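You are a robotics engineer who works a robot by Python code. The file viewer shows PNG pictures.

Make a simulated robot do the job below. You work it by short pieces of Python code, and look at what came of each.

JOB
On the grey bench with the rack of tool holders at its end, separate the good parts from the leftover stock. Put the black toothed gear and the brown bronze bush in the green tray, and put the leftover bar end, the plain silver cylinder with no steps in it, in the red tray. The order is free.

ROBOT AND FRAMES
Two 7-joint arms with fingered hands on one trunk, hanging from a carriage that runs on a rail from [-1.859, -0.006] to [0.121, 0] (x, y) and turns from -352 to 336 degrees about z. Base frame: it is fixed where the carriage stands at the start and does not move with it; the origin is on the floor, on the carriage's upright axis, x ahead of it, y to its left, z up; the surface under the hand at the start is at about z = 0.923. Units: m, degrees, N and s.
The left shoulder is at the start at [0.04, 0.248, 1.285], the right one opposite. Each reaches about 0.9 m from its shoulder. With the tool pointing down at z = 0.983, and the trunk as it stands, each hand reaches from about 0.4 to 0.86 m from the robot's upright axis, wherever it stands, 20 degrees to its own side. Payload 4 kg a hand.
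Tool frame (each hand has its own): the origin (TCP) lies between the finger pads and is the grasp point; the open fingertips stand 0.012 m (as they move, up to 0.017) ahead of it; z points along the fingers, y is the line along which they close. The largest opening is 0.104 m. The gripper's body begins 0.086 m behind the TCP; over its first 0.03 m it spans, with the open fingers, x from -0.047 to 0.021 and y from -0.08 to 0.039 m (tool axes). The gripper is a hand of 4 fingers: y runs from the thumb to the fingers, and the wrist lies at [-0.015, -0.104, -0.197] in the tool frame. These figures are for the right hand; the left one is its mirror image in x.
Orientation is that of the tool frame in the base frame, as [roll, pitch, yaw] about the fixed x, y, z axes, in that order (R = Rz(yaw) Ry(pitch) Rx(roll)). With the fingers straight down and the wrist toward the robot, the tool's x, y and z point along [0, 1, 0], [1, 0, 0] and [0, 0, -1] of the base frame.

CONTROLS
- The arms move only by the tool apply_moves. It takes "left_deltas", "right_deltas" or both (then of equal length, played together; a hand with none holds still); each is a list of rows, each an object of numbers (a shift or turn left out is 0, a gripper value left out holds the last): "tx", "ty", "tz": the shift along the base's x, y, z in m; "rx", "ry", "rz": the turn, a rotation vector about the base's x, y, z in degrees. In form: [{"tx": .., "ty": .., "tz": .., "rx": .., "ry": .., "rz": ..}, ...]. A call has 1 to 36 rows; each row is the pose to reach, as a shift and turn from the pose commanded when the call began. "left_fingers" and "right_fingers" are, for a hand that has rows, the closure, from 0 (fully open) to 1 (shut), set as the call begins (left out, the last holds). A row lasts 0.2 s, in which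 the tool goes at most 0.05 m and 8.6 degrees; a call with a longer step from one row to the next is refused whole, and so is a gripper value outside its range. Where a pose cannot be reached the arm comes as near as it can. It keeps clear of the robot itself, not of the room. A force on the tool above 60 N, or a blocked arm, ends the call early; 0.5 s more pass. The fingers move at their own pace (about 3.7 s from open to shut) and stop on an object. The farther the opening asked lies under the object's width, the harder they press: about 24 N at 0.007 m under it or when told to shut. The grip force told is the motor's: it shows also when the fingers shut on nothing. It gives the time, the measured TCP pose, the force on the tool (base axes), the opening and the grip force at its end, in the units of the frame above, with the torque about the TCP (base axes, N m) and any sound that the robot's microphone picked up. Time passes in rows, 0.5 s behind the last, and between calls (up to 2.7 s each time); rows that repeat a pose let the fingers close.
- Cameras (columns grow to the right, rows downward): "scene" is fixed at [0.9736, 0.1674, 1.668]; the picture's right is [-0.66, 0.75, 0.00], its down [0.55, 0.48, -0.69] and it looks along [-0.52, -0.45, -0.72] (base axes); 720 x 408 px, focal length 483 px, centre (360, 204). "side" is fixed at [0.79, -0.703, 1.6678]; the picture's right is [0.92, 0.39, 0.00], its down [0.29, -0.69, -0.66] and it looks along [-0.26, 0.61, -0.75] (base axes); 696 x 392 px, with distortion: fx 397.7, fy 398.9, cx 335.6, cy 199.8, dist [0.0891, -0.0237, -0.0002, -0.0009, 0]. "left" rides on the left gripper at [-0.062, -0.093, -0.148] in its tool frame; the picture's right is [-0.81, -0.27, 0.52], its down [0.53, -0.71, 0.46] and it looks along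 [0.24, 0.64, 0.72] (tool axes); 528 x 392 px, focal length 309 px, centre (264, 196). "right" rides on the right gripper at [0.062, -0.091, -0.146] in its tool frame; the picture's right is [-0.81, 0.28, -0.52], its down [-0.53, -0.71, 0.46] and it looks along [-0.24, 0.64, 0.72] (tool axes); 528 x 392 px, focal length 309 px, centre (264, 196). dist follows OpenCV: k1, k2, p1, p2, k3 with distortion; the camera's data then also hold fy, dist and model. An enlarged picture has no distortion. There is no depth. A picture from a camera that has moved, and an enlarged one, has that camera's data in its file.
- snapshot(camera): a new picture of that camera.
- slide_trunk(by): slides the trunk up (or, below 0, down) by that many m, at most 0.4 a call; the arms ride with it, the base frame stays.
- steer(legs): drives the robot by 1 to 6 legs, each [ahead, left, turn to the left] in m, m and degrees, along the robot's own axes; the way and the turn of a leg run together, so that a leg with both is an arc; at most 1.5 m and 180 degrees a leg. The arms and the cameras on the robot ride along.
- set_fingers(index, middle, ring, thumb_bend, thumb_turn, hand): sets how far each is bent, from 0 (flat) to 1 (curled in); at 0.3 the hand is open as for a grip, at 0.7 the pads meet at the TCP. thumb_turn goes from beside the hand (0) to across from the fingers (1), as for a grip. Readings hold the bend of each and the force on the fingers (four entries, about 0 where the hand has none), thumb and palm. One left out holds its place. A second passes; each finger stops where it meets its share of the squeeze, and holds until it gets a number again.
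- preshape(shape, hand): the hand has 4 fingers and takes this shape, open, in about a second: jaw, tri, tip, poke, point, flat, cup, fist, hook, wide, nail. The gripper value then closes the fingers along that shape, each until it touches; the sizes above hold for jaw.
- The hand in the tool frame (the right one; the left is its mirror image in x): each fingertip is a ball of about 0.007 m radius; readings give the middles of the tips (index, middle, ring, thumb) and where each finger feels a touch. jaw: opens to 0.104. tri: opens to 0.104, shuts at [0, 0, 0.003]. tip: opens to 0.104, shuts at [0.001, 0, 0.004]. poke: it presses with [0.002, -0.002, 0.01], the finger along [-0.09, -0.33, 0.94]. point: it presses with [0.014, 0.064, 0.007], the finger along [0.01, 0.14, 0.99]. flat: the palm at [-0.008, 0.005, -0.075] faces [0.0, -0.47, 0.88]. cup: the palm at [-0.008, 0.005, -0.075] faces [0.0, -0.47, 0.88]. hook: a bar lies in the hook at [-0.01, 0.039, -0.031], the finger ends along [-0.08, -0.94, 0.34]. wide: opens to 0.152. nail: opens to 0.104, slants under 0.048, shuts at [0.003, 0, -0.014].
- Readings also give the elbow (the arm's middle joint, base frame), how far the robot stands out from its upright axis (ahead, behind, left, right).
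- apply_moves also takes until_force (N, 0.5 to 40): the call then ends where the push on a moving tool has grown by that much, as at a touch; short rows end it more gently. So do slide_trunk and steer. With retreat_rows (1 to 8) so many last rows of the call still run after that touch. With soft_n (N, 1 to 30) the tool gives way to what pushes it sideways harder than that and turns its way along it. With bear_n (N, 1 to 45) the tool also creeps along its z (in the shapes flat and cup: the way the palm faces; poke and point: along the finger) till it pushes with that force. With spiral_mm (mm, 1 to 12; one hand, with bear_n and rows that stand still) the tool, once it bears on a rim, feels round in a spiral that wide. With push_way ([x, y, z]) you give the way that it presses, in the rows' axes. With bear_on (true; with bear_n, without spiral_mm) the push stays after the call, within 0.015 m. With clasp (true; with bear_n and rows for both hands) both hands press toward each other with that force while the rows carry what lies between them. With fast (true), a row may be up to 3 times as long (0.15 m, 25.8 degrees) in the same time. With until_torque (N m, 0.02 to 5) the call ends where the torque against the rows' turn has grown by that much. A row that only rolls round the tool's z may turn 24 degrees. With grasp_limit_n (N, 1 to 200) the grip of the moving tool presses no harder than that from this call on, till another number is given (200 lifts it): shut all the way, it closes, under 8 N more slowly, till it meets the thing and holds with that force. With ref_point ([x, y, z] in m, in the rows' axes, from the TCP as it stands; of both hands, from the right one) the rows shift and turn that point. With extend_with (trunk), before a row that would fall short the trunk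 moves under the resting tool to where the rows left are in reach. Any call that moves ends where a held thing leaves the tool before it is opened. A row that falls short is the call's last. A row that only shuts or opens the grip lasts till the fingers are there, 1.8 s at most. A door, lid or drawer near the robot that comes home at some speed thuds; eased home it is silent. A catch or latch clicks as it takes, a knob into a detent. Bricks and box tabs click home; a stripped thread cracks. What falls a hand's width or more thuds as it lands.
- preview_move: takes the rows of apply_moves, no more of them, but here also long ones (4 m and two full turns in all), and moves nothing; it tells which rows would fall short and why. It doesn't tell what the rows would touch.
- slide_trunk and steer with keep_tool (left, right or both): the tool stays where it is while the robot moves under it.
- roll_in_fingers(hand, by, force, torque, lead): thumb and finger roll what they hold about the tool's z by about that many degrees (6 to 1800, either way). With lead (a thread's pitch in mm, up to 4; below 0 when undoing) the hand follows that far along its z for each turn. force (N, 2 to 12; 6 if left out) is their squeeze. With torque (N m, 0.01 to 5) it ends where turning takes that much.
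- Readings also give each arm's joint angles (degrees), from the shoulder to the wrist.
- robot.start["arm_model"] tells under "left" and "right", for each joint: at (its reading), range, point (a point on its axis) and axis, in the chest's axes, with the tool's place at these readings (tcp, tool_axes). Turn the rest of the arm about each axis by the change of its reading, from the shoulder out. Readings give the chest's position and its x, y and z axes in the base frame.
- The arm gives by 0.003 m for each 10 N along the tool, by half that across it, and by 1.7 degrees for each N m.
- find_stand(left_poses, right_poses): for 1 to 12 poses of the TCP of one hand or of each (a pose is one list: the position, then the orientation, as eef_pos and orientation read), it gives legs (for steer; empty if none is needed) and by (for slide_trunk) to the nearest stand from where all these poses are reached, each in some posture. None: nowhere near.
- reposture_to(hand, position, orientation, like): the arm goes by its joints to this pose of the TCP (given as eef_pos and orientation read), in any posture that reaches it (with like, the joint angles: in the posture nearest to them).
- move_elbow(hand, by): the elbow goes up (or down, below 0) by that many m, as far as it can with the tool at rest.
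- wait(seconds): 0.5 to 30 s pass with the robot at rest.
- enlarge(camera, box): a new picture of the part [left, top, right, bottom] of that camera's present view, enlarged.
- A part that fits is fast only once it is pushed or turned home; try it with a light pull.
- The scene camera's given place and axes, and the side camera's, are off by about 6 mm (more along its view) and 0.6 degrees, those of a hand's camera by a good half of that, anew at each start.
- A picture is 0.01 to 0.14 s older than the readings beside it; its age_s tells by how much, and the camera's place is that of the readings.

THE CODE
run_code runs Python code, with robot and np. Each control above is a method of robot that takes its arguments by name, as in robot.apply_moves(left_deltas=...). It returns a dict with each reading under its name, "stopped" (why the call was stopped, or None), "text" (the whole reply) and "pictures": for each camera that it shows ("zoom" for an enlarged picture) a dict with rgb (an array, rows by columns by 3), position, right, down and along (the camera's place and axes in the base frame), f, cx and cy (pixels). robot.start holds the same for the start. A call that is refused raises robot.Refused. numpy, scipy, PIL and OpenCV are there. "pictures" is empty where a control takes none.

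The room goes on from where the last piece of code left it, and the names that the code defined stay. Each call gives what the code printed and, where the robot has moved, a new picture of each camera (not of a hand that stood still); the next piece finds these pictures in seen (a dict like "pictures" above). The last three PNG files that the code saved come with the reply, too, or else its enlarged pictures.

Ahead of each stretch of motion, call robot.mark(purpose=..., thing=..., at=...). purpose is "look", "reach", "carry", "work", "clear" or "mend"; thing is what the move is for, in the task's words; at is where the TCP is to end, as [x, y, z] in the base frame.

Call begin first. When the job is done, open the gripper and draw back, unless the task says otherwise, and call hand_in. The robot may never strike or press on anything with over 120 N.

Request:
begin()

```text
The code runs in /workdir/runs/start0.
time_s: 0.0
left_eef_pos: [0.5618, 0.075, 1.2055]
left_orientation: [180.0, 0.0, 90.0]
left_ft_force: [-0.1, 0.9, -0.4]
left_ft_torque: [0.01, 0.01, 0.0]
left_grip_width: 0.1038
left_gripper_force: 0.1
left_shape: jaw
left_bend: [0.3, 0.3, 0.3, 0.3, 0.97]
left_finger forces: [0.0, 0.1, 0.0, 0.0, 0.1, 0.1]
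left_fingertips: [[-0.0058, 0.058, 0.0026], [0.011, 0.0589, 0.0032], [0.0284, 0.06, 0.0002], [-0.0003, -0.0589, 0.0025]]
left_joint angles: [61.6, 13.7, -36.9, 104.9, 27.7, -115.1, 43.6]
left_elbow: [0.3322, 0.3046, 1.1552]
right_eef_pos: [0.4471, -0.3142, 1.2636]
right_orientation: [-180.0, 0.0, 89.9]
right_ft_force: [0.4, -0.8, 0.0]
right_ft_torque: [-0.03, -0.01, -0.01]
right_grip_width: 0.1034
right_gripper_force: 0.0
right_shape: jaw
right_bend: [0.3, 0.3, 0.3, 0.3, 0.97]
right_finger forces: [0.0, 0.0, 0.0, 0.1, 0.0, 0.1]
right_fingertips: [[0.0068, 0.0582, 0.003], [-0.0107, 0.0591, 0.0041], [-0.0281, 0.0586, -0.0003], [-0.0001, -0.0592, 0.0023]]
right_joint angles: [60.9, 68.9, -24.4, 126.5, 74.9, -102.1, 43.6]
right_elbow: [0.1638, -0.5476, 1.2459]
trunk travel left (down, up): [-0.407, 0.356]
robot x, y, heading: [0.0049, 0.0053, -0.1]
stands out: [0.637, 0.094, 0.378, 0.627]
chest position: [-0.0006, -0.0005, 1.2837]
chest axes: [[1.0, 0.0, 0.0], [0.0, 1.0, 0.0], [0.0, 0.0, 1.0]]
at 0 s; pictures: scene, right, left, side
```

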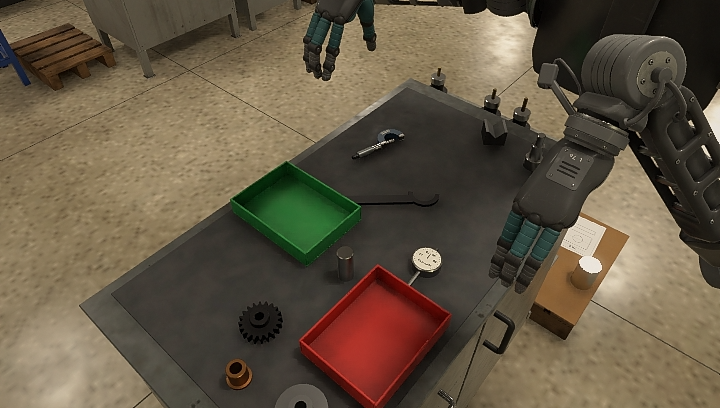

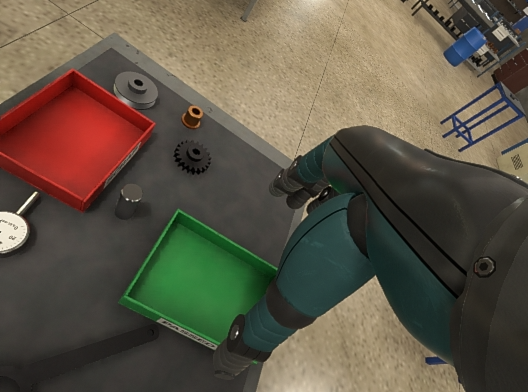

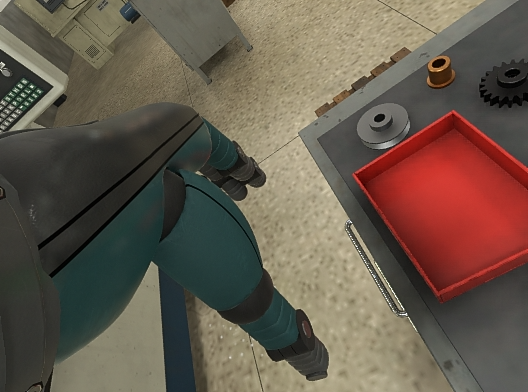

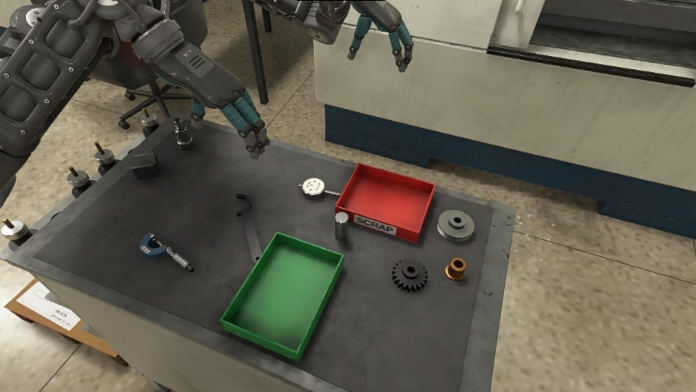

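```python
print(robot.start.keys())
for k,v in robot.start['pictures'].items():
    print(k,{a:(b if a!='rgb' else b.shape) for a,b in v.items()})
print(robot.start['arm_model'])
z1=robot.enlarge(camera='side',box=[320,180,500,310])
z2=robot.enlarge(camera='scene',box=[200,230,400,408])
print({a:(b if a!='rgb' else b.shape) for a,b in z1['pictures']['zoom'].items()})
```

```text
dict_keys(['stopped', 'text', 'time_s', 'left_eef_pos', 'left_orientation', 'left_ft_force', 'left_ft_torque', 'left_grip_width', 'left_gripper_force', 'left_shape', 'left_bend', 'left_finger forces', 'left_fingertips', 'left_joint angles', 'left_elbow', 'right_eef_pos', 'right_orientation', 'right_ft_force', 'right_ft_torque', 'right_grip_width', 'right_gripper_force', 'right_shape', 'right_bend', 'right_finger forces', 'right_fingertips', 'right_joint angles', 'right_elbow', 'trunk travel left (down, up)', 'robot x, y, heading', 'stands out', 'chest position', 'chest axes', 'pictures', 'arm_model'])
scene {'position': array([0.9736, 0.1674, 1.668 ]), 'right': array([-0.658 ,  0.7531,  0.    ]), 'down': array([ 0.5451,  0.4763, -0.6899]), 'along': array([-0.5195, -0.4539, -0.7239]), 'f': 483.0, 'cx': 360.0, 'cy': 204.0, 'age_s': 0.101, 'rgb': (408, 720, 3)}
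right {'position': array([ 0.355 , -0.2524,  1.4109]), 'right': array([ 0.2749, -0.8113,  0.516 ]), 'down': array([-0.7137, -0.5317, -0.456 ]), 'along': array([ 0.6442, -0.2429, -0.7252]), 'f': 308.7, 'cx': 264.0, 'cy': 196.0, 'age_s': 0.093, 'rgb': (392, 528, 3)}
left {'position': array([0.4688, 0.012 , 1.3545]), 'right': array([-0.2756, -0.8102, -0.5173]), 'down': array([-0.7136,  0.5329, -0.4546]), 'along': array([ 0.644 ,  0.2439, -0.7251]), 'f': 308.7, 'cx': 264.0, 'cy': 196.0, 'age_s': 0.112, 'rgb': (392, 528, 3)}
side {'position': array([ 0.79  , -0.703 ,  1.6678]), 'right': array([0.921 , 0.3897, 0.    ]), 'down': array([ 0.2934, -0.6936, -0.6579]), 'along': array([-0.2564,  0.6059, -0.7531]), 'f': 397.7, 'cx': 335.6, 'cy': 199.8, 'fy': 398.9, 'dist': array([ 0.0891, -0.0237, -0.0002, -0.0009,  0.    ]), 'model': 'radial', 'age_s': 0.108, 'rgb': (392, 696, 3)}
{'left': {'at': [61.6, 13.66, -36.86, 104.91, 27.75, -115.15, 43.59], 'range': [[-66.0, 170.0], [-23.0, 147.0], [-147.0, 147.0], [2.0, 144.0], [-164.0, 164.0], [-115.0, 115.0], [-172.0, 172.0]], 'point': [[0.04, 0.1765, 0.0], [0.04, 0.2483, 0.0], [0.1232, 0.2713, -0.045], [0.3329, 0.307, -0.1304], [0.3925, 0.2392, -0.0565], [0.4566, 0.0901, 0.1189], [0.4897, 0.0901, 0.075]], 'axis': [[0.0, -1.0, 0.0], [0.4757, 0.0, 0.8796], [-0.8547, -0.2362, 0.4622], [-0.119, -0.7775, -0.6175], [-0.2683, 0.624, -0.7339], [-0.5504, -0.7246, -0.4148], [-0.6017, -0.0002, 0.7987]], 'slides': [False, False, False, False, False, False, False], 'tcp': [0.561, 0.0751, -0.0783], 'tool_axes': [[-0.0005, 1.0, -0.0001], [1.0, 0.0005, -0.0002], [-0.0002, -0.0001, -1.0]]}, 'right': {'at': [60.94, 68.88, -24.43, 126.47, 74.92, -102.08, 43.61], 'range': [[-66.0, 170.0], [-23.0, 147.0], [-147.0, 147.0], [2.0, 144.0], [-164.0, 164.0], [-115.0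, 115.0], [-172.0, 172.0]], 'point': [[0.04, -0.1765, 0.0], [0.04, -0.2483, 0.0], [0.0706, -0.3391, -0.017], [0.1662, -0.5464, -0.0381], [0.2377, -0.4909, 0.0355], [0.3428, -0.3297, 0.1773], [0.3758, -0.3297, 0.1334]], 'axis': [[0.0, -1.0, 0.0], [-0.4857, 0.0, -0.8741], [0.3149, -0.9328, -0.175], [-0.5415, -0.3281, 0.774], [0.4397, 0.6742, 0.5934], [0.551, -0.7242, 0.4147], [0.6016, 0.0003, -0.7988]], 'slides': [False, False, False, False, False, False, False], 'tcp': [0.4471, -0.3146, -0.02], 'tool_axes': [[0.0, 1.0, 0.0004], [1.0, 0.0, -0.0003], [-0.0003, 0.0004, -1.0]]}}
{'position': array([ 0.79  , -0.703 ,  1.6678]), 'right': array([0.921 , 0.3897, 0.    ]), 'down': array([ 0.2934, -0.6936, -0.6579]), 'along': array([-0.2564,  0.6059, -0.7531]), 'f': 1202.0, 'cx': 126.2, 'cy': 59.6, 'age_s': 0.108, 'rgb': (390, 696, 3)}
at 0 s; pictures: 002_zoom.png, 003_zoom.png
```

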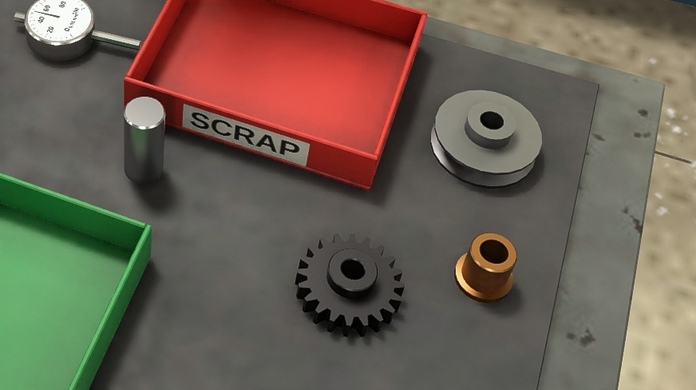

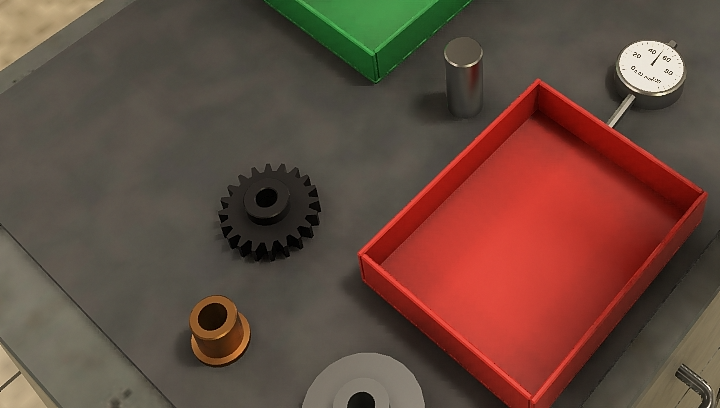

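```python
from PIL import Image, ImageDraw
import cv2
def ray(c,u,v):
    if 'dist' in c:
        K=np.array([[c['f'],0,c['cx']],[0,c['fy'],c['cy']],[0,0,1]])
        x,y=cv2.undistortPoints(np.array([[[u,v]]],float),K,np.array(c['dist']))[0,0]
    else:
        x,y=(u-c['cx'])/c['f'],(v-c['cy'])/c['f']
    d=np.array(c['along'])+x*np.array(c['right'])+y*np.array(c['down'])
    return np.array(c['position'],float),d/np.linalg.norm(d)
def onz(c,u,v,z):
    p,d=ray(c,u,v); return p+d*(z-p[2])/d[2]
def tri(obs):
    A=np.zeros((3,3));b=np.zeros(3);rs=[ray(*o) for o in obs]
    for p,d in rs:
        M=np.eye(3)-np.outer(d,d);A+=M;b+=M@p
    X=np.linalg.solve(A,b)
    return X,[round(float(np.linalg.norm(np.cross(X-p,d))),4) for p,d in rs]
def proj(c,X):
    d=np.array(X)-c['position'];x,y,z=d@c['right'],d@c['down'],d@c['along']
    x/=z;y/=z
    if 'dist' in c:
        k1,k2,p1,p2,k3=c['dist'];r2=x*x+y*y;s=1+k1*r2+k2*r2*r2
        x,y=x*s+2*p1*x*y+p2*(r2+2*x*x),y*s+p1*(r2+2*y*y)+2*p2*x*y
        return np.array([c['cx']+c['f']*x,c['cy']+c['fy']*y])
    return np.array([c['cx']+c['f']*x,c['cy']+c['f']*y])
S=z1['pictures']['zoom'];C=z2['pictures']['zoom']
np.set_printoptions(precision=4,suppress=True)
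print('bar',tri([(S,145,112),(C,463,51)]))
print('gear',tri([(S,352,268),(C,266,197)]))
print('bush',tri([(S,494,250),(C,212,315)]))
print('red c',tri([(S,127,78),(C,538,81)]),tri([(S,377,157),(C,361,255)]))
Z={}
P=robot.start['pictures']
for n,X in dict(bar=tri([(S,145,112),(C,463,51)])[0],gear=tri([(S,352,268),(C,266,197)])[0],bush=tri([(S,494,250),(C,212,315)])[0]).items():
    ims=[]
    for cam in ['scene','side','right','left']:
        u,v=proj(P[cam],X-[0,0,0.015]);H,W=P[cam]['rgb'].shape[:2]
        if not(0<u<W and 0<v<H): continue
        h=34;w=h*W/H
        box=[int(max(0,u-w)),int(max(0,v-h)),int(min(W,u+w)),int(min(H,v+h))]
        z=robot.enlarge(camera=cam,box=box)['pictures']['zoom'];Z[n,cam]=z
        ims.append(z['rgb']);print(n,cam,box,z['rgb'].shape,z['f'])
    M=Image.new('RGB',(1440,820))
    for i,im in enumerate(ims): M.paste(Image.fromarray(im),(720*(i%2),410*(i//2)))
    M.save(n+'.png')
```

```text
bar (array([ 0.5926, -0.1997,  0.9908]), [0.0011, 0.0011])
gear (array([ 0.7643, -0.2401,  0.9489]), [0.0013, 0.0013])
bush (array([ 0.8502, -0.1937,  0.9579]), [0.0007, 0.0007])
red c (array([ 0.5584, -0.1516,  0.9604]), [0.0013, 0.0013]) (array([ 0.7549, -0.1492,  0.9599]), [0.0005, 0.0005])
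bar scene [285, 223, 405, 291] (408, 720, 3) 2898.0
bar side [281, 187, 402, 255] (390, 696, 3) 2287.7
bar right [81, 162, 173, 230] (392, 528, 3) 1771.8
gear scene [200, 286, 320, 354] (408, 720, 3) 2898.0
gear side [349, 239, 470, 307] (390, 696, 3) 2293.1
gear right [145, 120, 236, 188] (392, 528, 3) 1779.7
gear left [460, 52, 528, 120] (392, 528, 3) 1779.7
bush scene [177, 337, 297, 405] (408, 720, 3) 2898.0
bush side [396, 233, 517, 301] (390, 696, 3) 2290.4
bush right [144, 79, 236, 147] (392, 528, 3) 1771.8
bush left [389, 40, 481, 108] (392, 528, 3) 1771.8
at 0 s; pictures: bar.png, gear.png, bush.png
```

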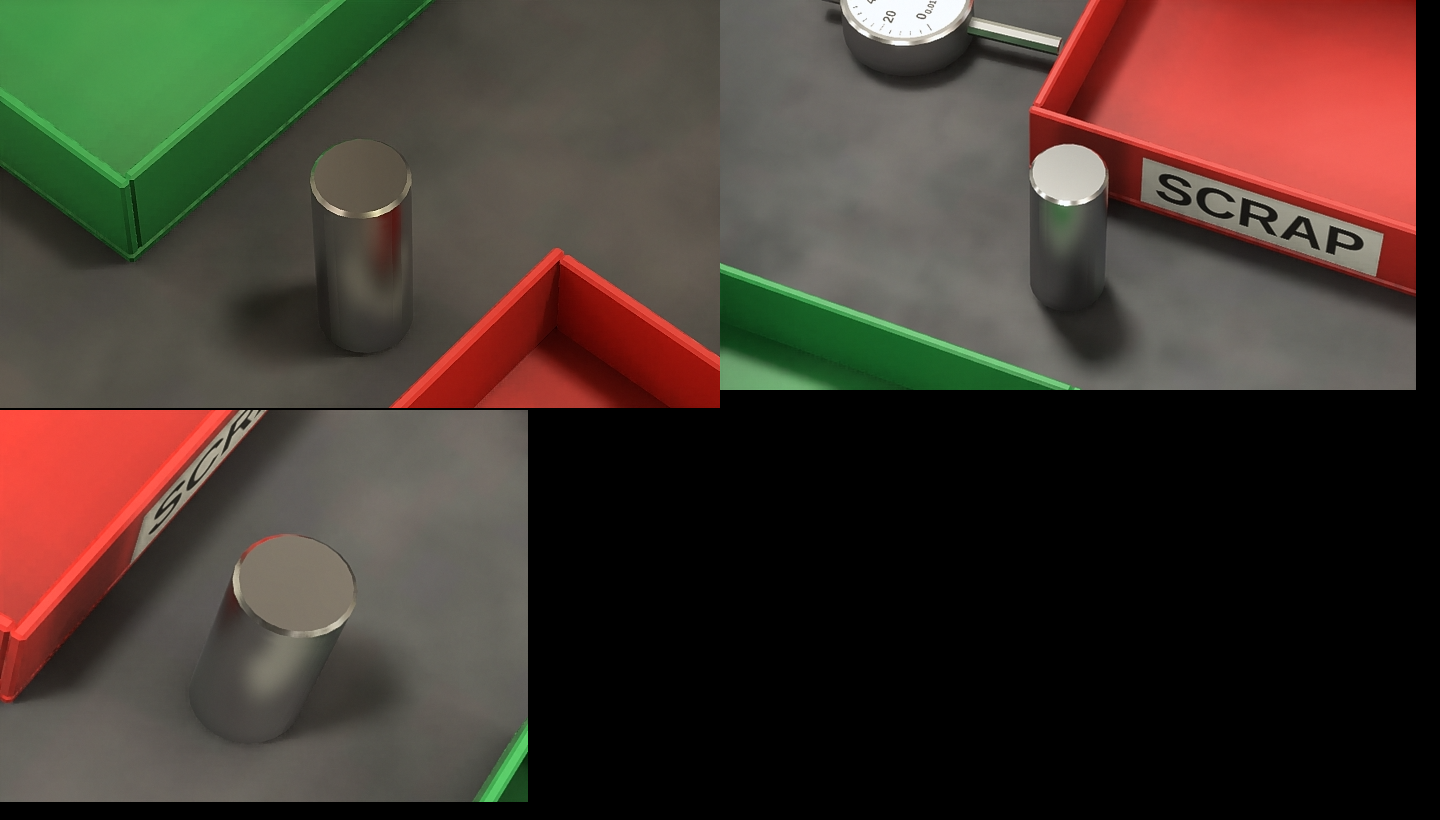

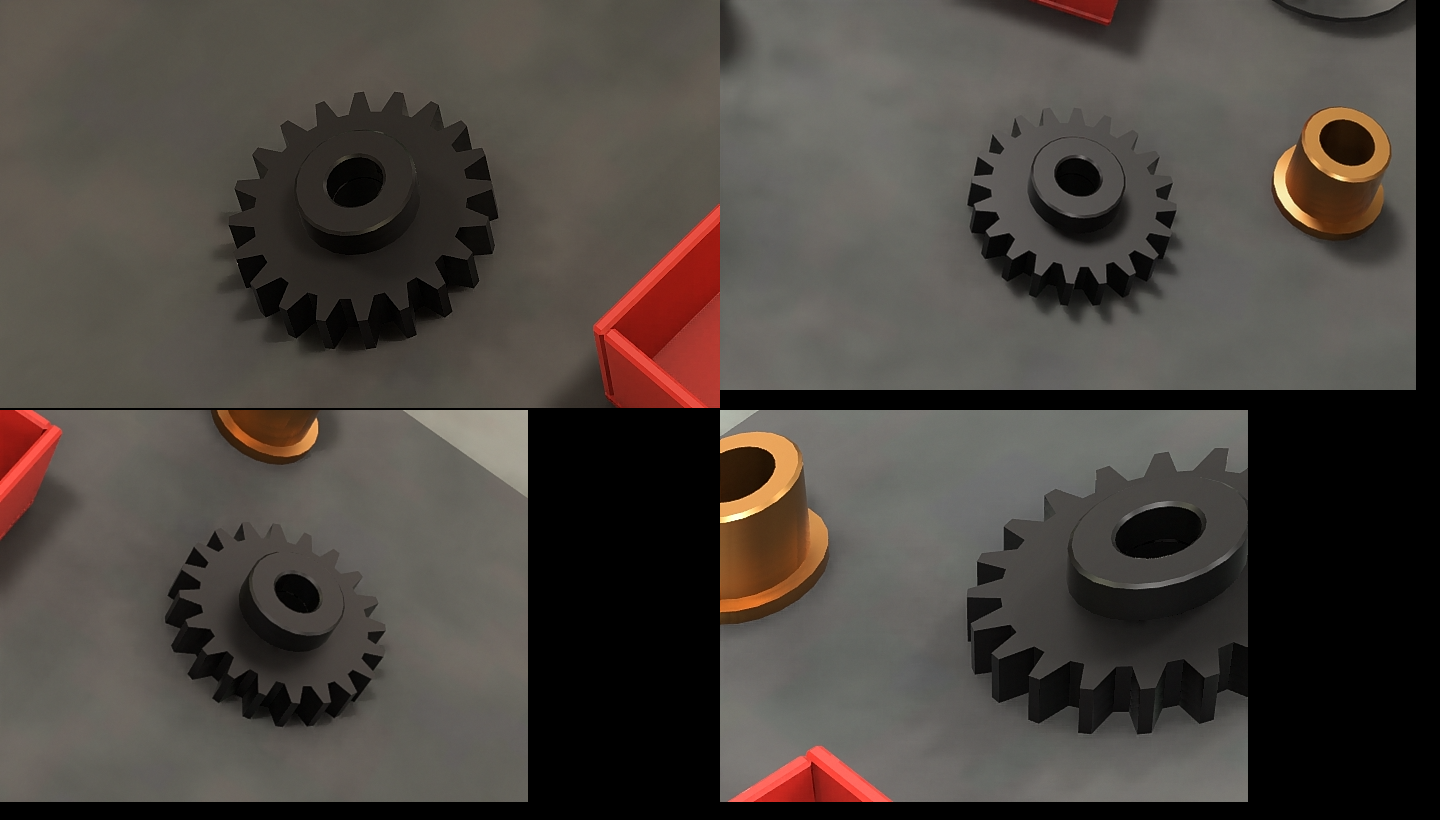

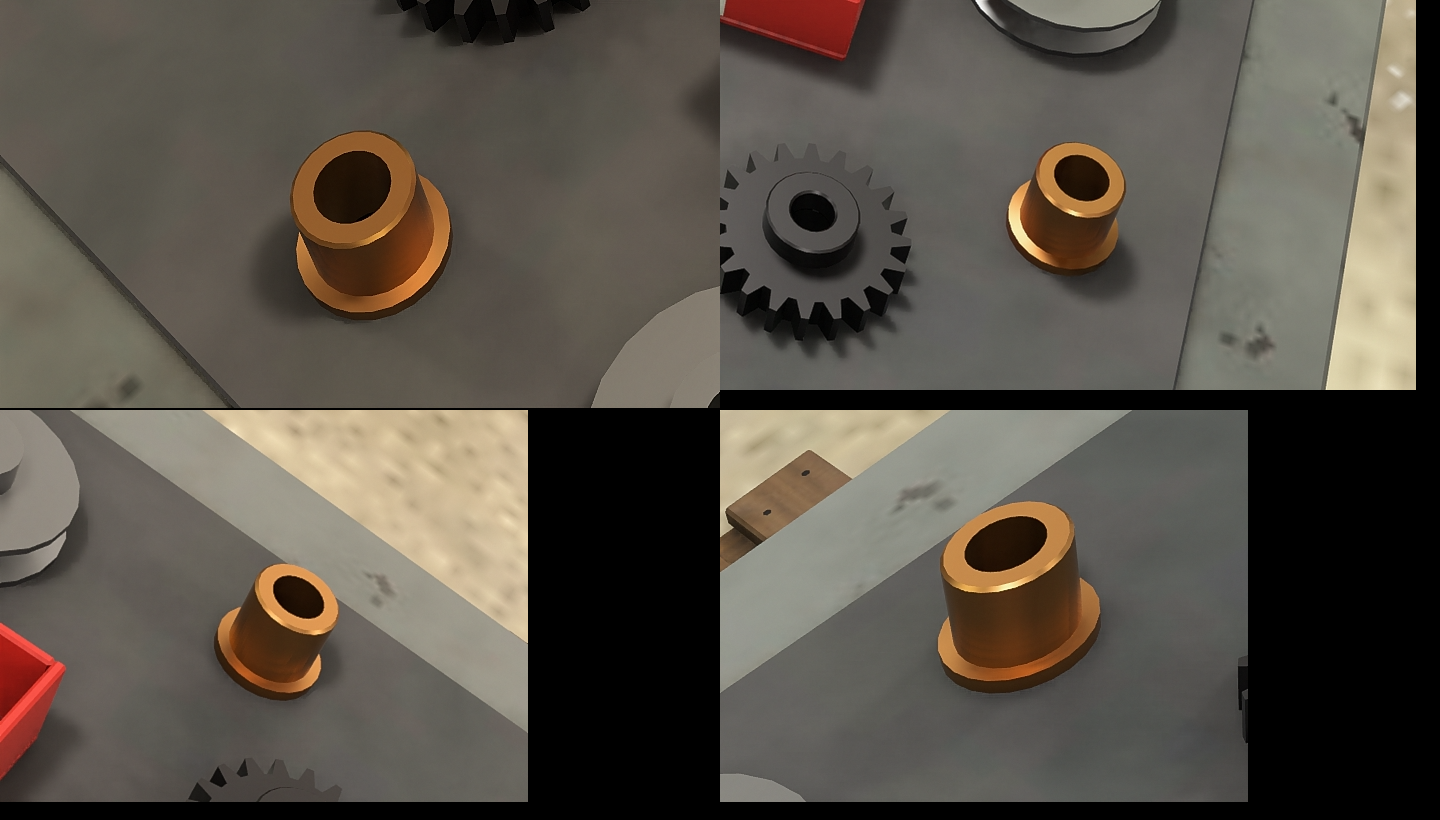

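```python
obs=dict(bar={'scene':(361,176),'side':(349,173),'right':(295,173)},
gear={'scene':(356,181),'side':(358,176),'right':(297,183),'left':(439,120)},
bush={'scene':(352,187),'side':(362,178),'right':(298,187),'left':(286,134)})
T={}
for n,o in obs.items():
    X,e=tri([(Z[n,c],*p) for c,p in o.items()]);T[n]=X;print(n,X,e)
    for c,p in o.items(): print('   ',c,onz(Z[n,c],*p,X[2]))
def dia(c,a,b,z): return np.linalg.norm(onz(c,*a,z)-onz(c,*b,z))
print('bar d',dia(Z['bar','scene'],(310,178),(412,178),T['bar'][2]),dia(Z['bar','side'],(309,175),(389,175),T['bar'][2]))
print('hub d',dia(Z['gear','side'],(309,177),(406,177),T['gear'][2]),'gear',dia(Z['gear','side'],(249,200),(456,200),T['gear'][2]-.01))
print('bush',dia(Z['bush','side'],(316,180),(406,180),T['bush'][2]),dia(Z['bush','side'],(287,220),(400,220),.927))
def circ(c,X,r,z,dr,col='cyan'):
    pts=[tuple(proj(c,[X[0]+r*np.cos(t),X[1]+r*np.sin(t),z])) for t in np.linspace(0,2*np.pi,60)];dr.line(pts,fill=col)
G={}
G['side']=robot.enlarge(camera='side',box=[200,220,370,370])['pictures']['zoom']
G['scene']=robot.enlarge(camera='scene',box=[220,150,370,275])['pictures']['zoom']
G['o']=robot.enlarge(camera='side',box=[0,90,280,280])['pictures']['zoom']
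```

```text
bar [ 0.5932 -0.2011  0.9917] [0.0021, 0.0018, 0.0025]
    scene [ 0.5943 -0.1988  0.9917]
    side [ 0.5914 -0.1999  0.9917]
    right [ 0.5943 -0.2034  0.9917]
gear [ 0.7642 -0.2437  0.9511] [0.005, 0.0019, 0.0021, 0.0043]
    scene [ 0.7662 -0.2382  0.9511]
    side [ 0.7638 -0.2416  0.9511]
    right [ 0.763  -0.2456  0.9511]
    left [ 0.7657 -0.2489  0.9511]
bush [ 0.8502 -0.1978  0.9582] [0.0049, 0.0024, 0.0029, 0.0037]
    scene [ 0.8515 -0.1924  0.9582]
    side [ 0.8498 -0.1949  0.9582]
    right [ 0.8489 -0.2007  0.9582]
    left [ 0.8518 -0.202   0.9582]
bar d 0.030003079202282706 0.03022422116832827
hub d 0.03493044325555781 gear 0.07501210739437951
bush 0.03247335223380806 0.04200457280409869
at 0 s; pictures: 015_zoom.png, 016_zoom.png, 017_zoom.png
```

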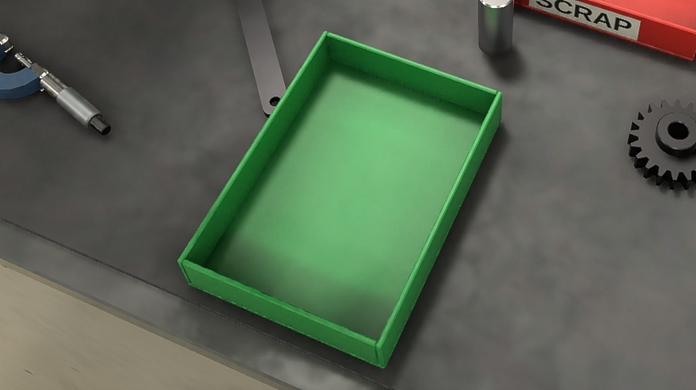

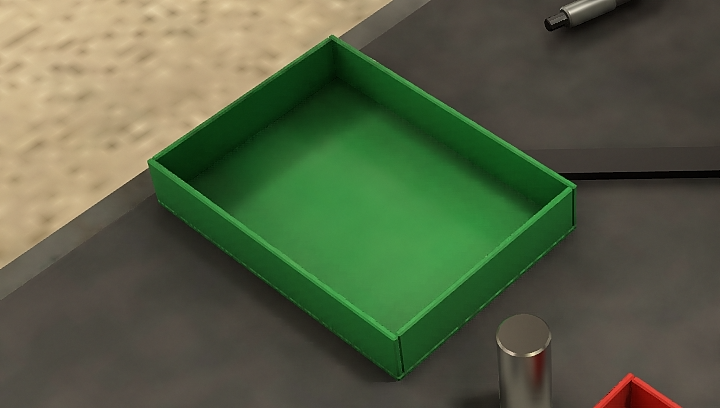

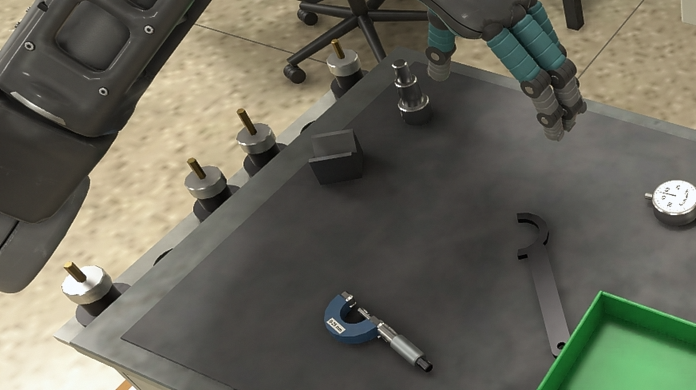

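```python
gs,gc=G['side'],G['scene']
for a,b in [((326,33),(575,186)),((500,93),(399,336)),((379,346),(150,162)),((181,261),(333,37))]:
    print('green',tri([(gs,*a),(gc,*b)]))
print('green bottom',tri([(gs,384,367),(gc,158,202)]))
for a,b in [((127,78),(538,81)),((377,157),(361,255)),((426,14),(533,402))]:
    print('red',tri([(S,*a),(C,*b)]))
print('red4',onz(C,706,193,.960))
print('red bottom',tri([(Z['gear','side'],392,23),(C,361,279)]))
L=P['left'];Rr=P['right']
for p in [(353,174),(453,111),(442,295)]: print('red L',onz(L,*p,.960))
for p in [(73,70),(155,124),(83,202)]: print('red R',onz(Rr,*p,.960))
for p in [(179,209),(123,297)]: print('green R',onz(Rr,*p,.960))
mod=dict(bar=[(.015,0),(.015,-.068)],gear=[(.0175,0),(.0175,-.01),(.0375,-.01),(.0375,-.026)],bush=[(.016,0),(.021,-.03),(.021,-.035)])
for n,o in obs.items():
    M=Image.new('RGB',(1440,820))
    for i,(c,p) in enumerate(o.items()):
        im=Image.fromarray(Z[n,c]['rgb']);dr=ImageDraw.Draw(im);X=onz(Z[n,c],*p,T[n][2])
        for r,dz in mod[n]: circ(Z[n,c],X,r,X[2]+dz,dr)
        M.paste(im,(720*(i%2),410*(i//2)))
    M.save(n+'.png')
```

```text
green (array([ 0.4684, -0.2707,  0.9587]), [0.001, 0.001])
green (array([ 0.6236, -0.2688,  0.9591]), [0.0001, 0.0001])
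green (array([ 0.6264, -0.4868,  0.9567]), [0.0019, 0.0019])
green (array([ 0.4696, -0.4877,  0.9569]), [0.0018, 0.0018])
green bottom (array([ 0.6279, -0.4875,  0.9205]), [0.0021, 0.0021])
red (array([ 0.5584, -0.1516,  0.9604]), [0.0013, 0.0013])
red (array([ 0.7549, -0.1492,  0.9599]), [0.0005, 0.0005])
red (array([0.7538, 0.0057, 0.9601]), [0.0005, 0.0005])
red4 [0.5566 0.004  0.96  ]
red bottom (array([ 0.7567, -0.1517,  0.9239]), [0.0007, 0.0007])
red L [ 0.7572 -0.001   0.96  ]
red L [ 0.7579 -0.1597  0.96  ]
red L [ 0.5553 -0.0057  0.96  ]
red R [ 0.7571 -0.0023  0.96  ]
red R [ 0.7567 -0.1581  0.96  ]
red R [ 0.5591 -0.1556  0.96  ]
green R [ 0.6289 -0.2737  0.96  ]
green R [ 0.4708 -0.2712  0.96  ]
at 0 s; pictures: bar.png, gear.png, bush.png
```

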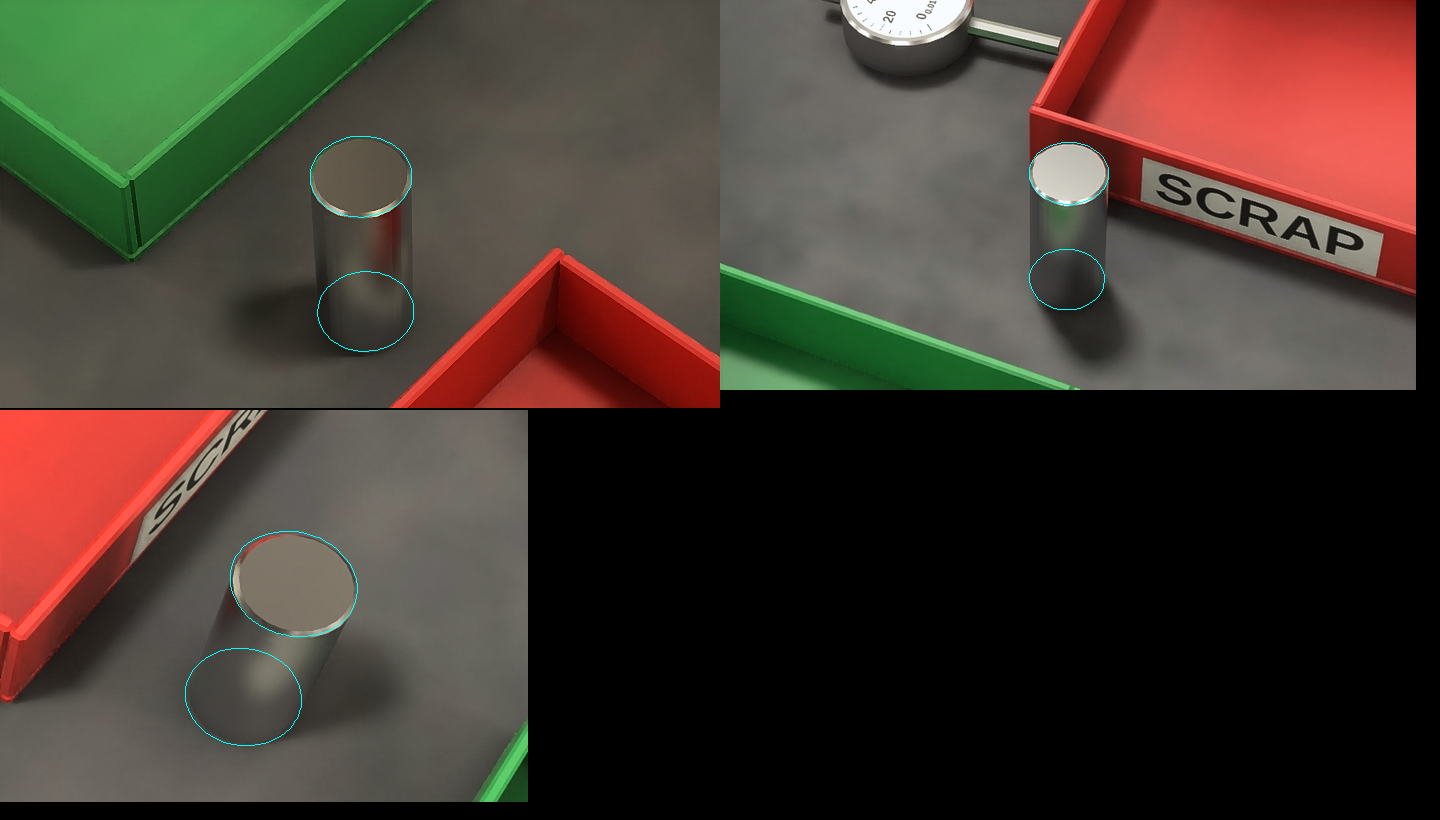

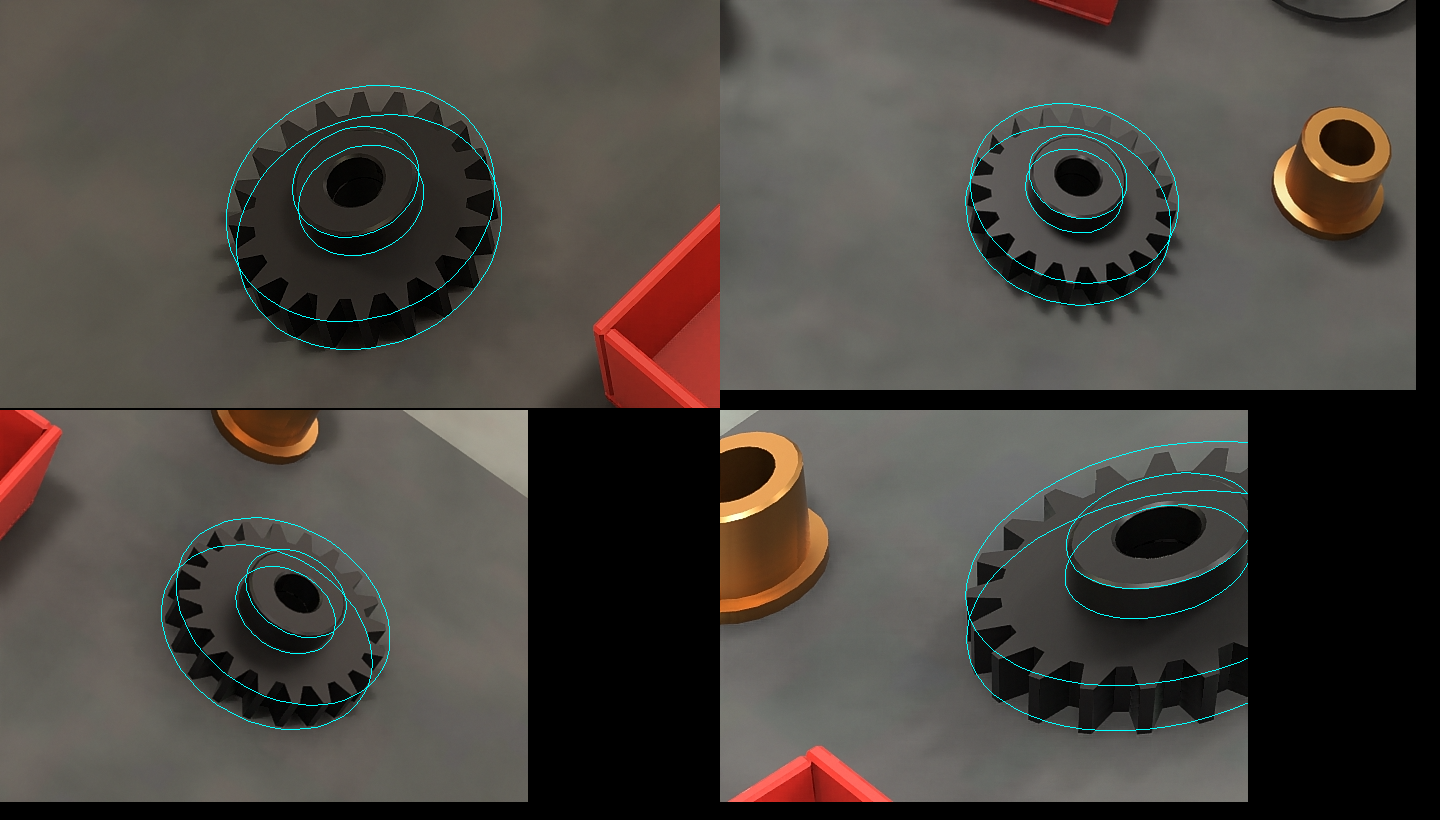

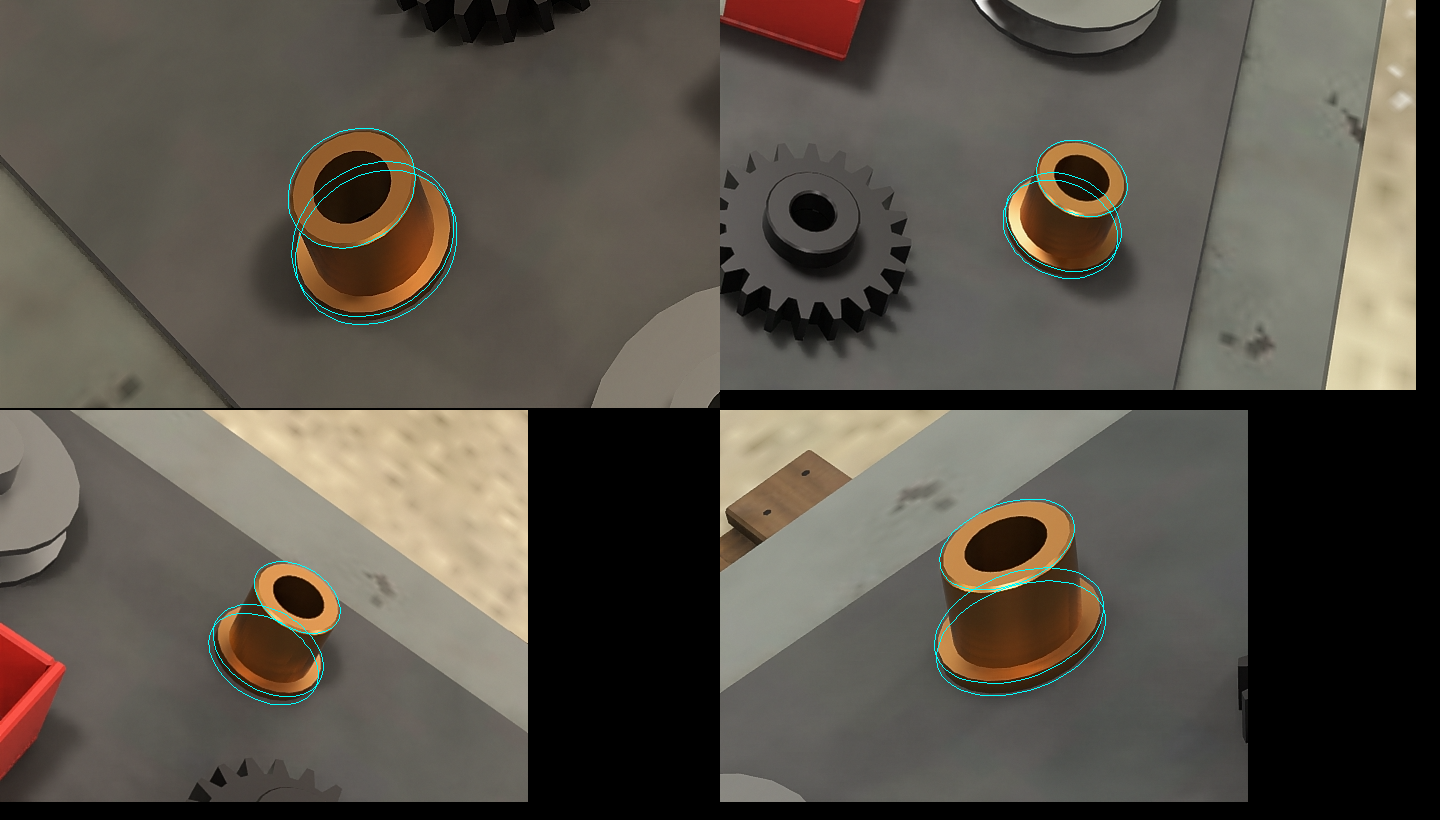

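```python
from scipy.spatial.transform import Rotation as Rot
from scipy.interpolate import BSpline
cmd=dict(p=np.array(robot.start['right_eef_pos'],float),yaw=89.9)
def row(p,yaw):
    d=np.array(p)-cmd['p'];return dict(tx=float(d[0]),ty=float(d[1]),tz=float(d[2]),rz=float(yaw-cmd['yaw']))
W=[([.593,-.201,1.04],90),([.593,-.201,.975],90),([.593,-.201,1.04],90),([.655,-.085,1.04],90),([.655,-.085,.978],90),([.655,-.085,1.04],90),
([.764,-.244,1.02],65),([.764,-.244,.942],65),([.764,-.244,1.02],65),([.548,-.42,1.02],60),([.548,-.42,.945],60),([.548,-.42,1.02],60),
([.85,-.198,1.01],90),([.85,-.198,.95],90),([.85,-.198,1.02],90),([.548,-.325,1.02],80),([.548,-.325,.955],80),([.5,-.33,1.15],80)]
r=robot.preview_move(right_deltas=[row(*w) for w in W]);print(r['text'])
print(robot.find_stand(right_poses=[list(p)+[180,0,y] for p,y in [W[i] for i in (1,4,7,10,12,13,16)]])['text'])
```

```text
right hand would fall short: row 13, 14, 15 (row 13: the arm is stretched; short by 0.04 m and 3.0 degrees; another posture of the arm reaches the last pose; with extend_with the robot looks for a place from which the rows are in reach)
right fingertips at the last pose, as now bent (base frame): [[0.558, -0.335, 1.148], [0.556, -0.351, 1.147], [0.553, -0.368, 1.151], [0.442, -0.32, 1.149]]
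legs: [[0.1177, 0.0004, 0.0], [0.0, 0.0, 15.0]]
by: 0.0
at 0 s; pictures: scene, side
```

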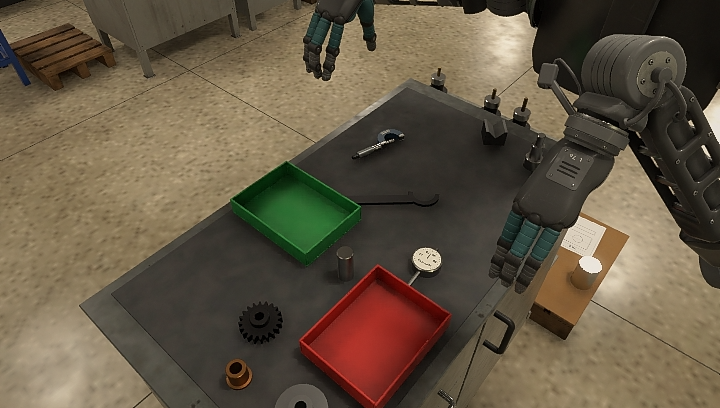

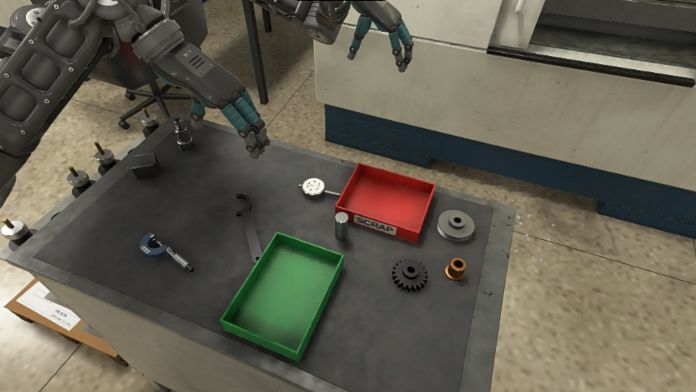

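```python
a=robot.enlarge(camera='scene',box=[400,0,720,190])['pictures']['zoom']
b=robot.enlarge(camera='side',box=[0,0,320,190])['pictures']['zoom']
for n,c in (('a',a),('b',b)):
    im=Image.fromarray((255*(c['rgb']/255.)**0.55).astype('uint8'));dr=ImageDraw.Draw(im)
    for z in (1.0,1.1,1.2):
        circ(c,[0,0],0.1,z,dr);dr.text(tuple(proj(c,[0.1,0,z])),str(z),fill='yellow')
    im.save(n+'.png')
print('shaft top',tri([(G['o'],400,63),(P['scene'],542,136)]))
print('holders',tri([(G['o'],241,111),(P['scene'],526,99)]),tri([(G['o'],193,160),(P['scene'],494,90)]),tri([(G['o'],69,265),(P['scene'],439,68)]))
```

```text
shaft top (array([ 0.0823, -0.0823,  1.0092]), [0.0024, 0.0024])
holders (array([-0.0933, -0.2003,  0.963 ]), [0.003, 0.003]) (array([-0.0888, -0.2883,  0.955 ]), [0.0038, 0.0038]) (array([-0.0907, -0.4644,  0.9509]), [0.0042, 0.0042])
at 0 s; pictures: a.png, b.png
```

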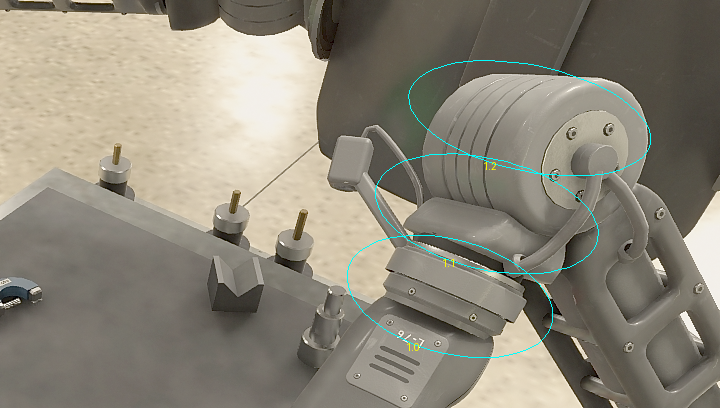

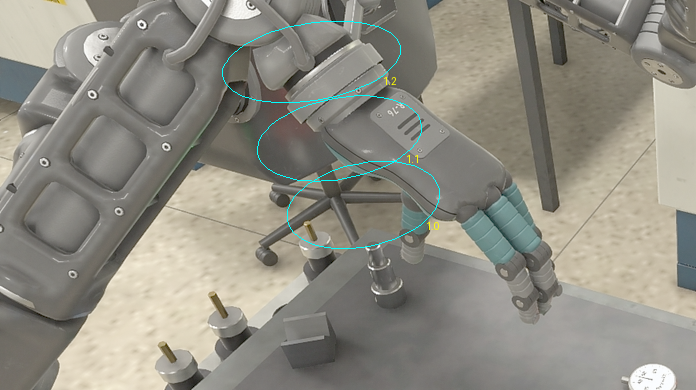

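```python
print('lathe base',onz(P['side'],326,140,0),onz(P['side'],430,166,0),onz(P['side'],600,211,0))
print('lathe base L',onz(L,195,380,0),onz(L,186,290,0))
print('lathe body L',onz(L,162,390,.9),onz(L,157,270,.9),onz(L,162,390,.25))
for x in (-.03,0,.05,.08):
    print(x,[proj(b,[x,-.09,z]).round() for z in (1.01,1.08)])
from scipy.optimize import least_squares
am=robot.start['arm_model']['right']
def fk(q):
    Rm=np.eye(3);t=np.zeros(3);pts=[]
    for i in range(7):
        p=np.array(am['point'][i]);ax=np.array(am['axis'][i]);ax/=np.linalg.norm(ax)
        pts.append(Rm@p+t)
        Ri=Rot.from_rotvec(ax*np.radians(q[i]-am['at'][i])).as_matrix()
        t=t+Rm@(p-Ri@p);Rm=Rm@Ri
    return Rm@np.array(am['tcp'])+t,Rm@np.array(am['tool_axes']).T,pts
lo,hi=np.array(am['range']).T
def ik(p,yaw,bx,hd,q0):
    Rh=Rot.from_euler('z',hd,degrees=True).as_matrix()
    pc=Rh.T@(np.array(p)-[bx,0,1.2837]);Rc=Rh.T@Rot.from_euler('xyz',[180,0,yaw],degrees=True).as_matrix()
    def f(q):
        a,Rm,_=fk(q);return np.r_[(a-pc)*100,Rot.from_matrix(Rm@Rc.T).as_rotvec()*30,(q-q0)*.002]
    s=least_squares(f,np.clip(q0,lo+.1,hi-.1),bounds=(lo,hi));return s.x,np.linalg.norm(s.fun[:3])/100,Rh@fk(s.x)[2][3]+[bx,0,1.2837]
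for bx,hd in ((0,22),(.1,0)):
    q=np.array(am['at']);print(bx,hd)
    for p,y in W:
        q,e,el=ik(p,y,bx,hd,q);print(p,y,q.round(),round(e,4),el.round(2))
```

```text
lathe base [-0.0314  1.0809 -0.    ] [0.638  1.1053 0.    ] [ 1.537  1.11  -0.   ]
lathe base L [0.9    1.1545 0.    ] [1.3862 1.1411 0.    ]
lathe body L [0.6239 0.4701 0.9   ] [0.8634 0.4649 0.9   ] [0.8457 1.1252 0.25  ]
-0.03 [array([299., 229.]), array([279., 182.])]
0 [array([318., 234.]), array([298., 187.])]
0.05 [array([350., 244.]), array([331., 197.])]
0.08 [array([369., 249.]), array([352., 202.])]
0 22
[0.593, -0.201, 1.04] 90 [ 38.  88. -45. 126.  50. -68.  68.] 0.0 [ 0.28 -0.5   1.27]
[0.593, -0.201, 0.975] 90 [ 33.  85. -50. 123.  41. -62.  73.] 0.0 [ 0.29 -0.5   1.25]
[0.593, -0.201, 1.04] 90 [ 38.  88. -45. 126.  50. -68.  68.] 0.0 [ 0.28 -0.5   1.27]
[0.655, -0.085, 1.04] 90 [ 52.  59. -52. 110.  41. -84.  64.] 0.0 [ 0.38 -0.4   1.18]
[0.655, -0.085, 0.978] 90 [ 47.  59. -55. 108.  36. -77.  67.] 0.0 [ 0.37 -0.4   1.17]
[0.655, -0.085, 1.04] 90 [ 52.  59. -52. 110.  41. -84.  64.] 0.0 [ 0.38 -0.4   1.18]
[0.764, -0.244, 1.02] 65 [ 53.  62. -50.  86.  39. -79.  66.] 0.0 [ 0.37 -0.41  1.19]
[0.764, -0.244, 0.942] 65 [ 47.  59. -52.  82.  36. -71.  70.] 0.0 [ 0.37 -0.41  1.17]
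[0.764, -0.244, 1.02] 65 [ 53.  62. -50.  86.  39. -79.  66.] 0.0 [ 0.37 -0.41  1.19]
[0.548, -0.42, 1.02] 60 [ 55. 116. -76. 125.  51. -55.  83.] 0.0 [ 0.16 -0.53  1.36]
[0.548, -0.42, 0.945] 60 [ 52. 109. -84. 121.  39. -51.  94.] 0.0 [ 0.19 -0.53  1.33]
[0.548, -0.42, 1.02] 60 [ 55. 116. -76. 125.  51. -55.  84.] 0.0 [ 0.16 -0.53  1.36]
[0.85, -0.198, 1.01] 90 [ 74.  51. -75.  58.  60. -55.  35.] 0.0 [ 0.42 -0.35  1.23]
[0.85, -0.198, 0.95] 90 [ 70.  49. -76.  54.  60. -49.  36.] 0.0 [ 0.42 -0.34  1.21]
[0.85, -0.198, 1.02] 90 [ 75.  52. -75.  59.  61. -56.  35.] 0.0 [ 0.42 -0.35  1.23]
[0.548, -0.325, 1.02] 80 [ 73. 110. -88. 131.  49. -57.  69.] 0.0 [ 0.18 -0.54  1.31]
[0.548, -0.325, 0.955] 80 [ 69. 105. -96. 127.  38. -51.  78.] 0.0 [ 0.2  -0.53  1.3 ]
[0.5, -0.33, 1.15] 80 [ 82. 120. -71. 139.  72. -73.  56.] 0.0 [ 0.12 -0.54  1.31]
0.1 0
[0.593, -0.201, 1.04] 90 [ 43.  54. -47. 128.  39. -87.  57.] 0.0 [ 0.3  -0.5   1.15]
[0.593, -0.201, 0.975] 90 [ 37.  54. -51. 125.  31. -79.  58.] 0.0 [ 0.28 -0.5   1.13]
[0.593, -0.201, 1.04] 90 [ 43.  54. -47. 128.  39. -87.  57.] 0.0 [ 0.3  -0.5   1.15]
[0.655, -0.085, 1.04] 90 [ 54.  31. -57. 110.  31. -93.  58.] 0.0 [ 0.39 -0.39  1.12]
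[0.655, -0.085, 0.978] 90 [ 49.  31. -60. 108.  26. -86.  60.] 0.0 [ 0.37 -0.39  1.1 ]
[0.655, -0.085, 1.04] 90 [ 54.  31. -57. 110.  31. -93.  58.] 0.0 [ 0.39 -0.39  1.12]
[0.764, -0.244, 1.02] 65 [ 56.  35. -52.  88.  28. -87.  62.] 0.0 [ 0.38 -0.41  1.14]
[0.764, -0.244, 0.942] 65 [ 51.  34. -54.  84.  24. -79.  64.] 0.0 [ 0.37 -0.41  1.12]
[0.764, -0.244, 1.02] 65 [ 56.  35. -52.  88.  28. -87.  62.] 0.0 [ 0.38 -0.41  1.14]
[0.548, -0.42, 1.02] 60 [ 49.  92. -61. 130.  46. -69.  79.] 0.0 [ 0.16 -0.57  1.28]
[0.548, -0.42, 0.945] 60 [ 43.  87. -67. 125.  35. -64.  86.] 0.0 [ 0.18 -0.57  1.26]
[0.548, -0.42, 1.02] 60 [ 48.  92. -61. 130.  46. -69.  79.] 0.0 [ 0.16 -0.57  1.28]
[0.85, -0.198, 1.01] 90 [ 72.  27. -69.  62.  49. -62.  36.] 0.0 [ 0.43 -0.37  1.2 ]
[0.85, -0.198, 0.95] 90 [ 68.  25. -71.  58.  47. -56.  37.] 0.0 [ 0.43 -0.36  1.18]
[0.85, -0.198, 1.02] 90 [ 73.  27. -69.  62.  50. -63.  36.] 0.0 [ 0.43 -0.37  1.2 ]
[0.548, -0.325, 1.02] 80 [ 63.  85. -75. 135.  45. -67.  69.] 0.0 [ 0.2  -0.57  1.26]
[0.548, -0.325, 0.955] 80 [ 57.  82. -80. 131.  35. -61.  75.] 0.0 [ 0.21 -0.57  1.25]
[0.5, -0.33, 1.15] 80 [ 75.  94. -62. 143.  69. -79.  61.] 0.0 [ 0.15 -0.57  1.3 ]
at 0 s; pictures: none, as the robot has not moved
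```

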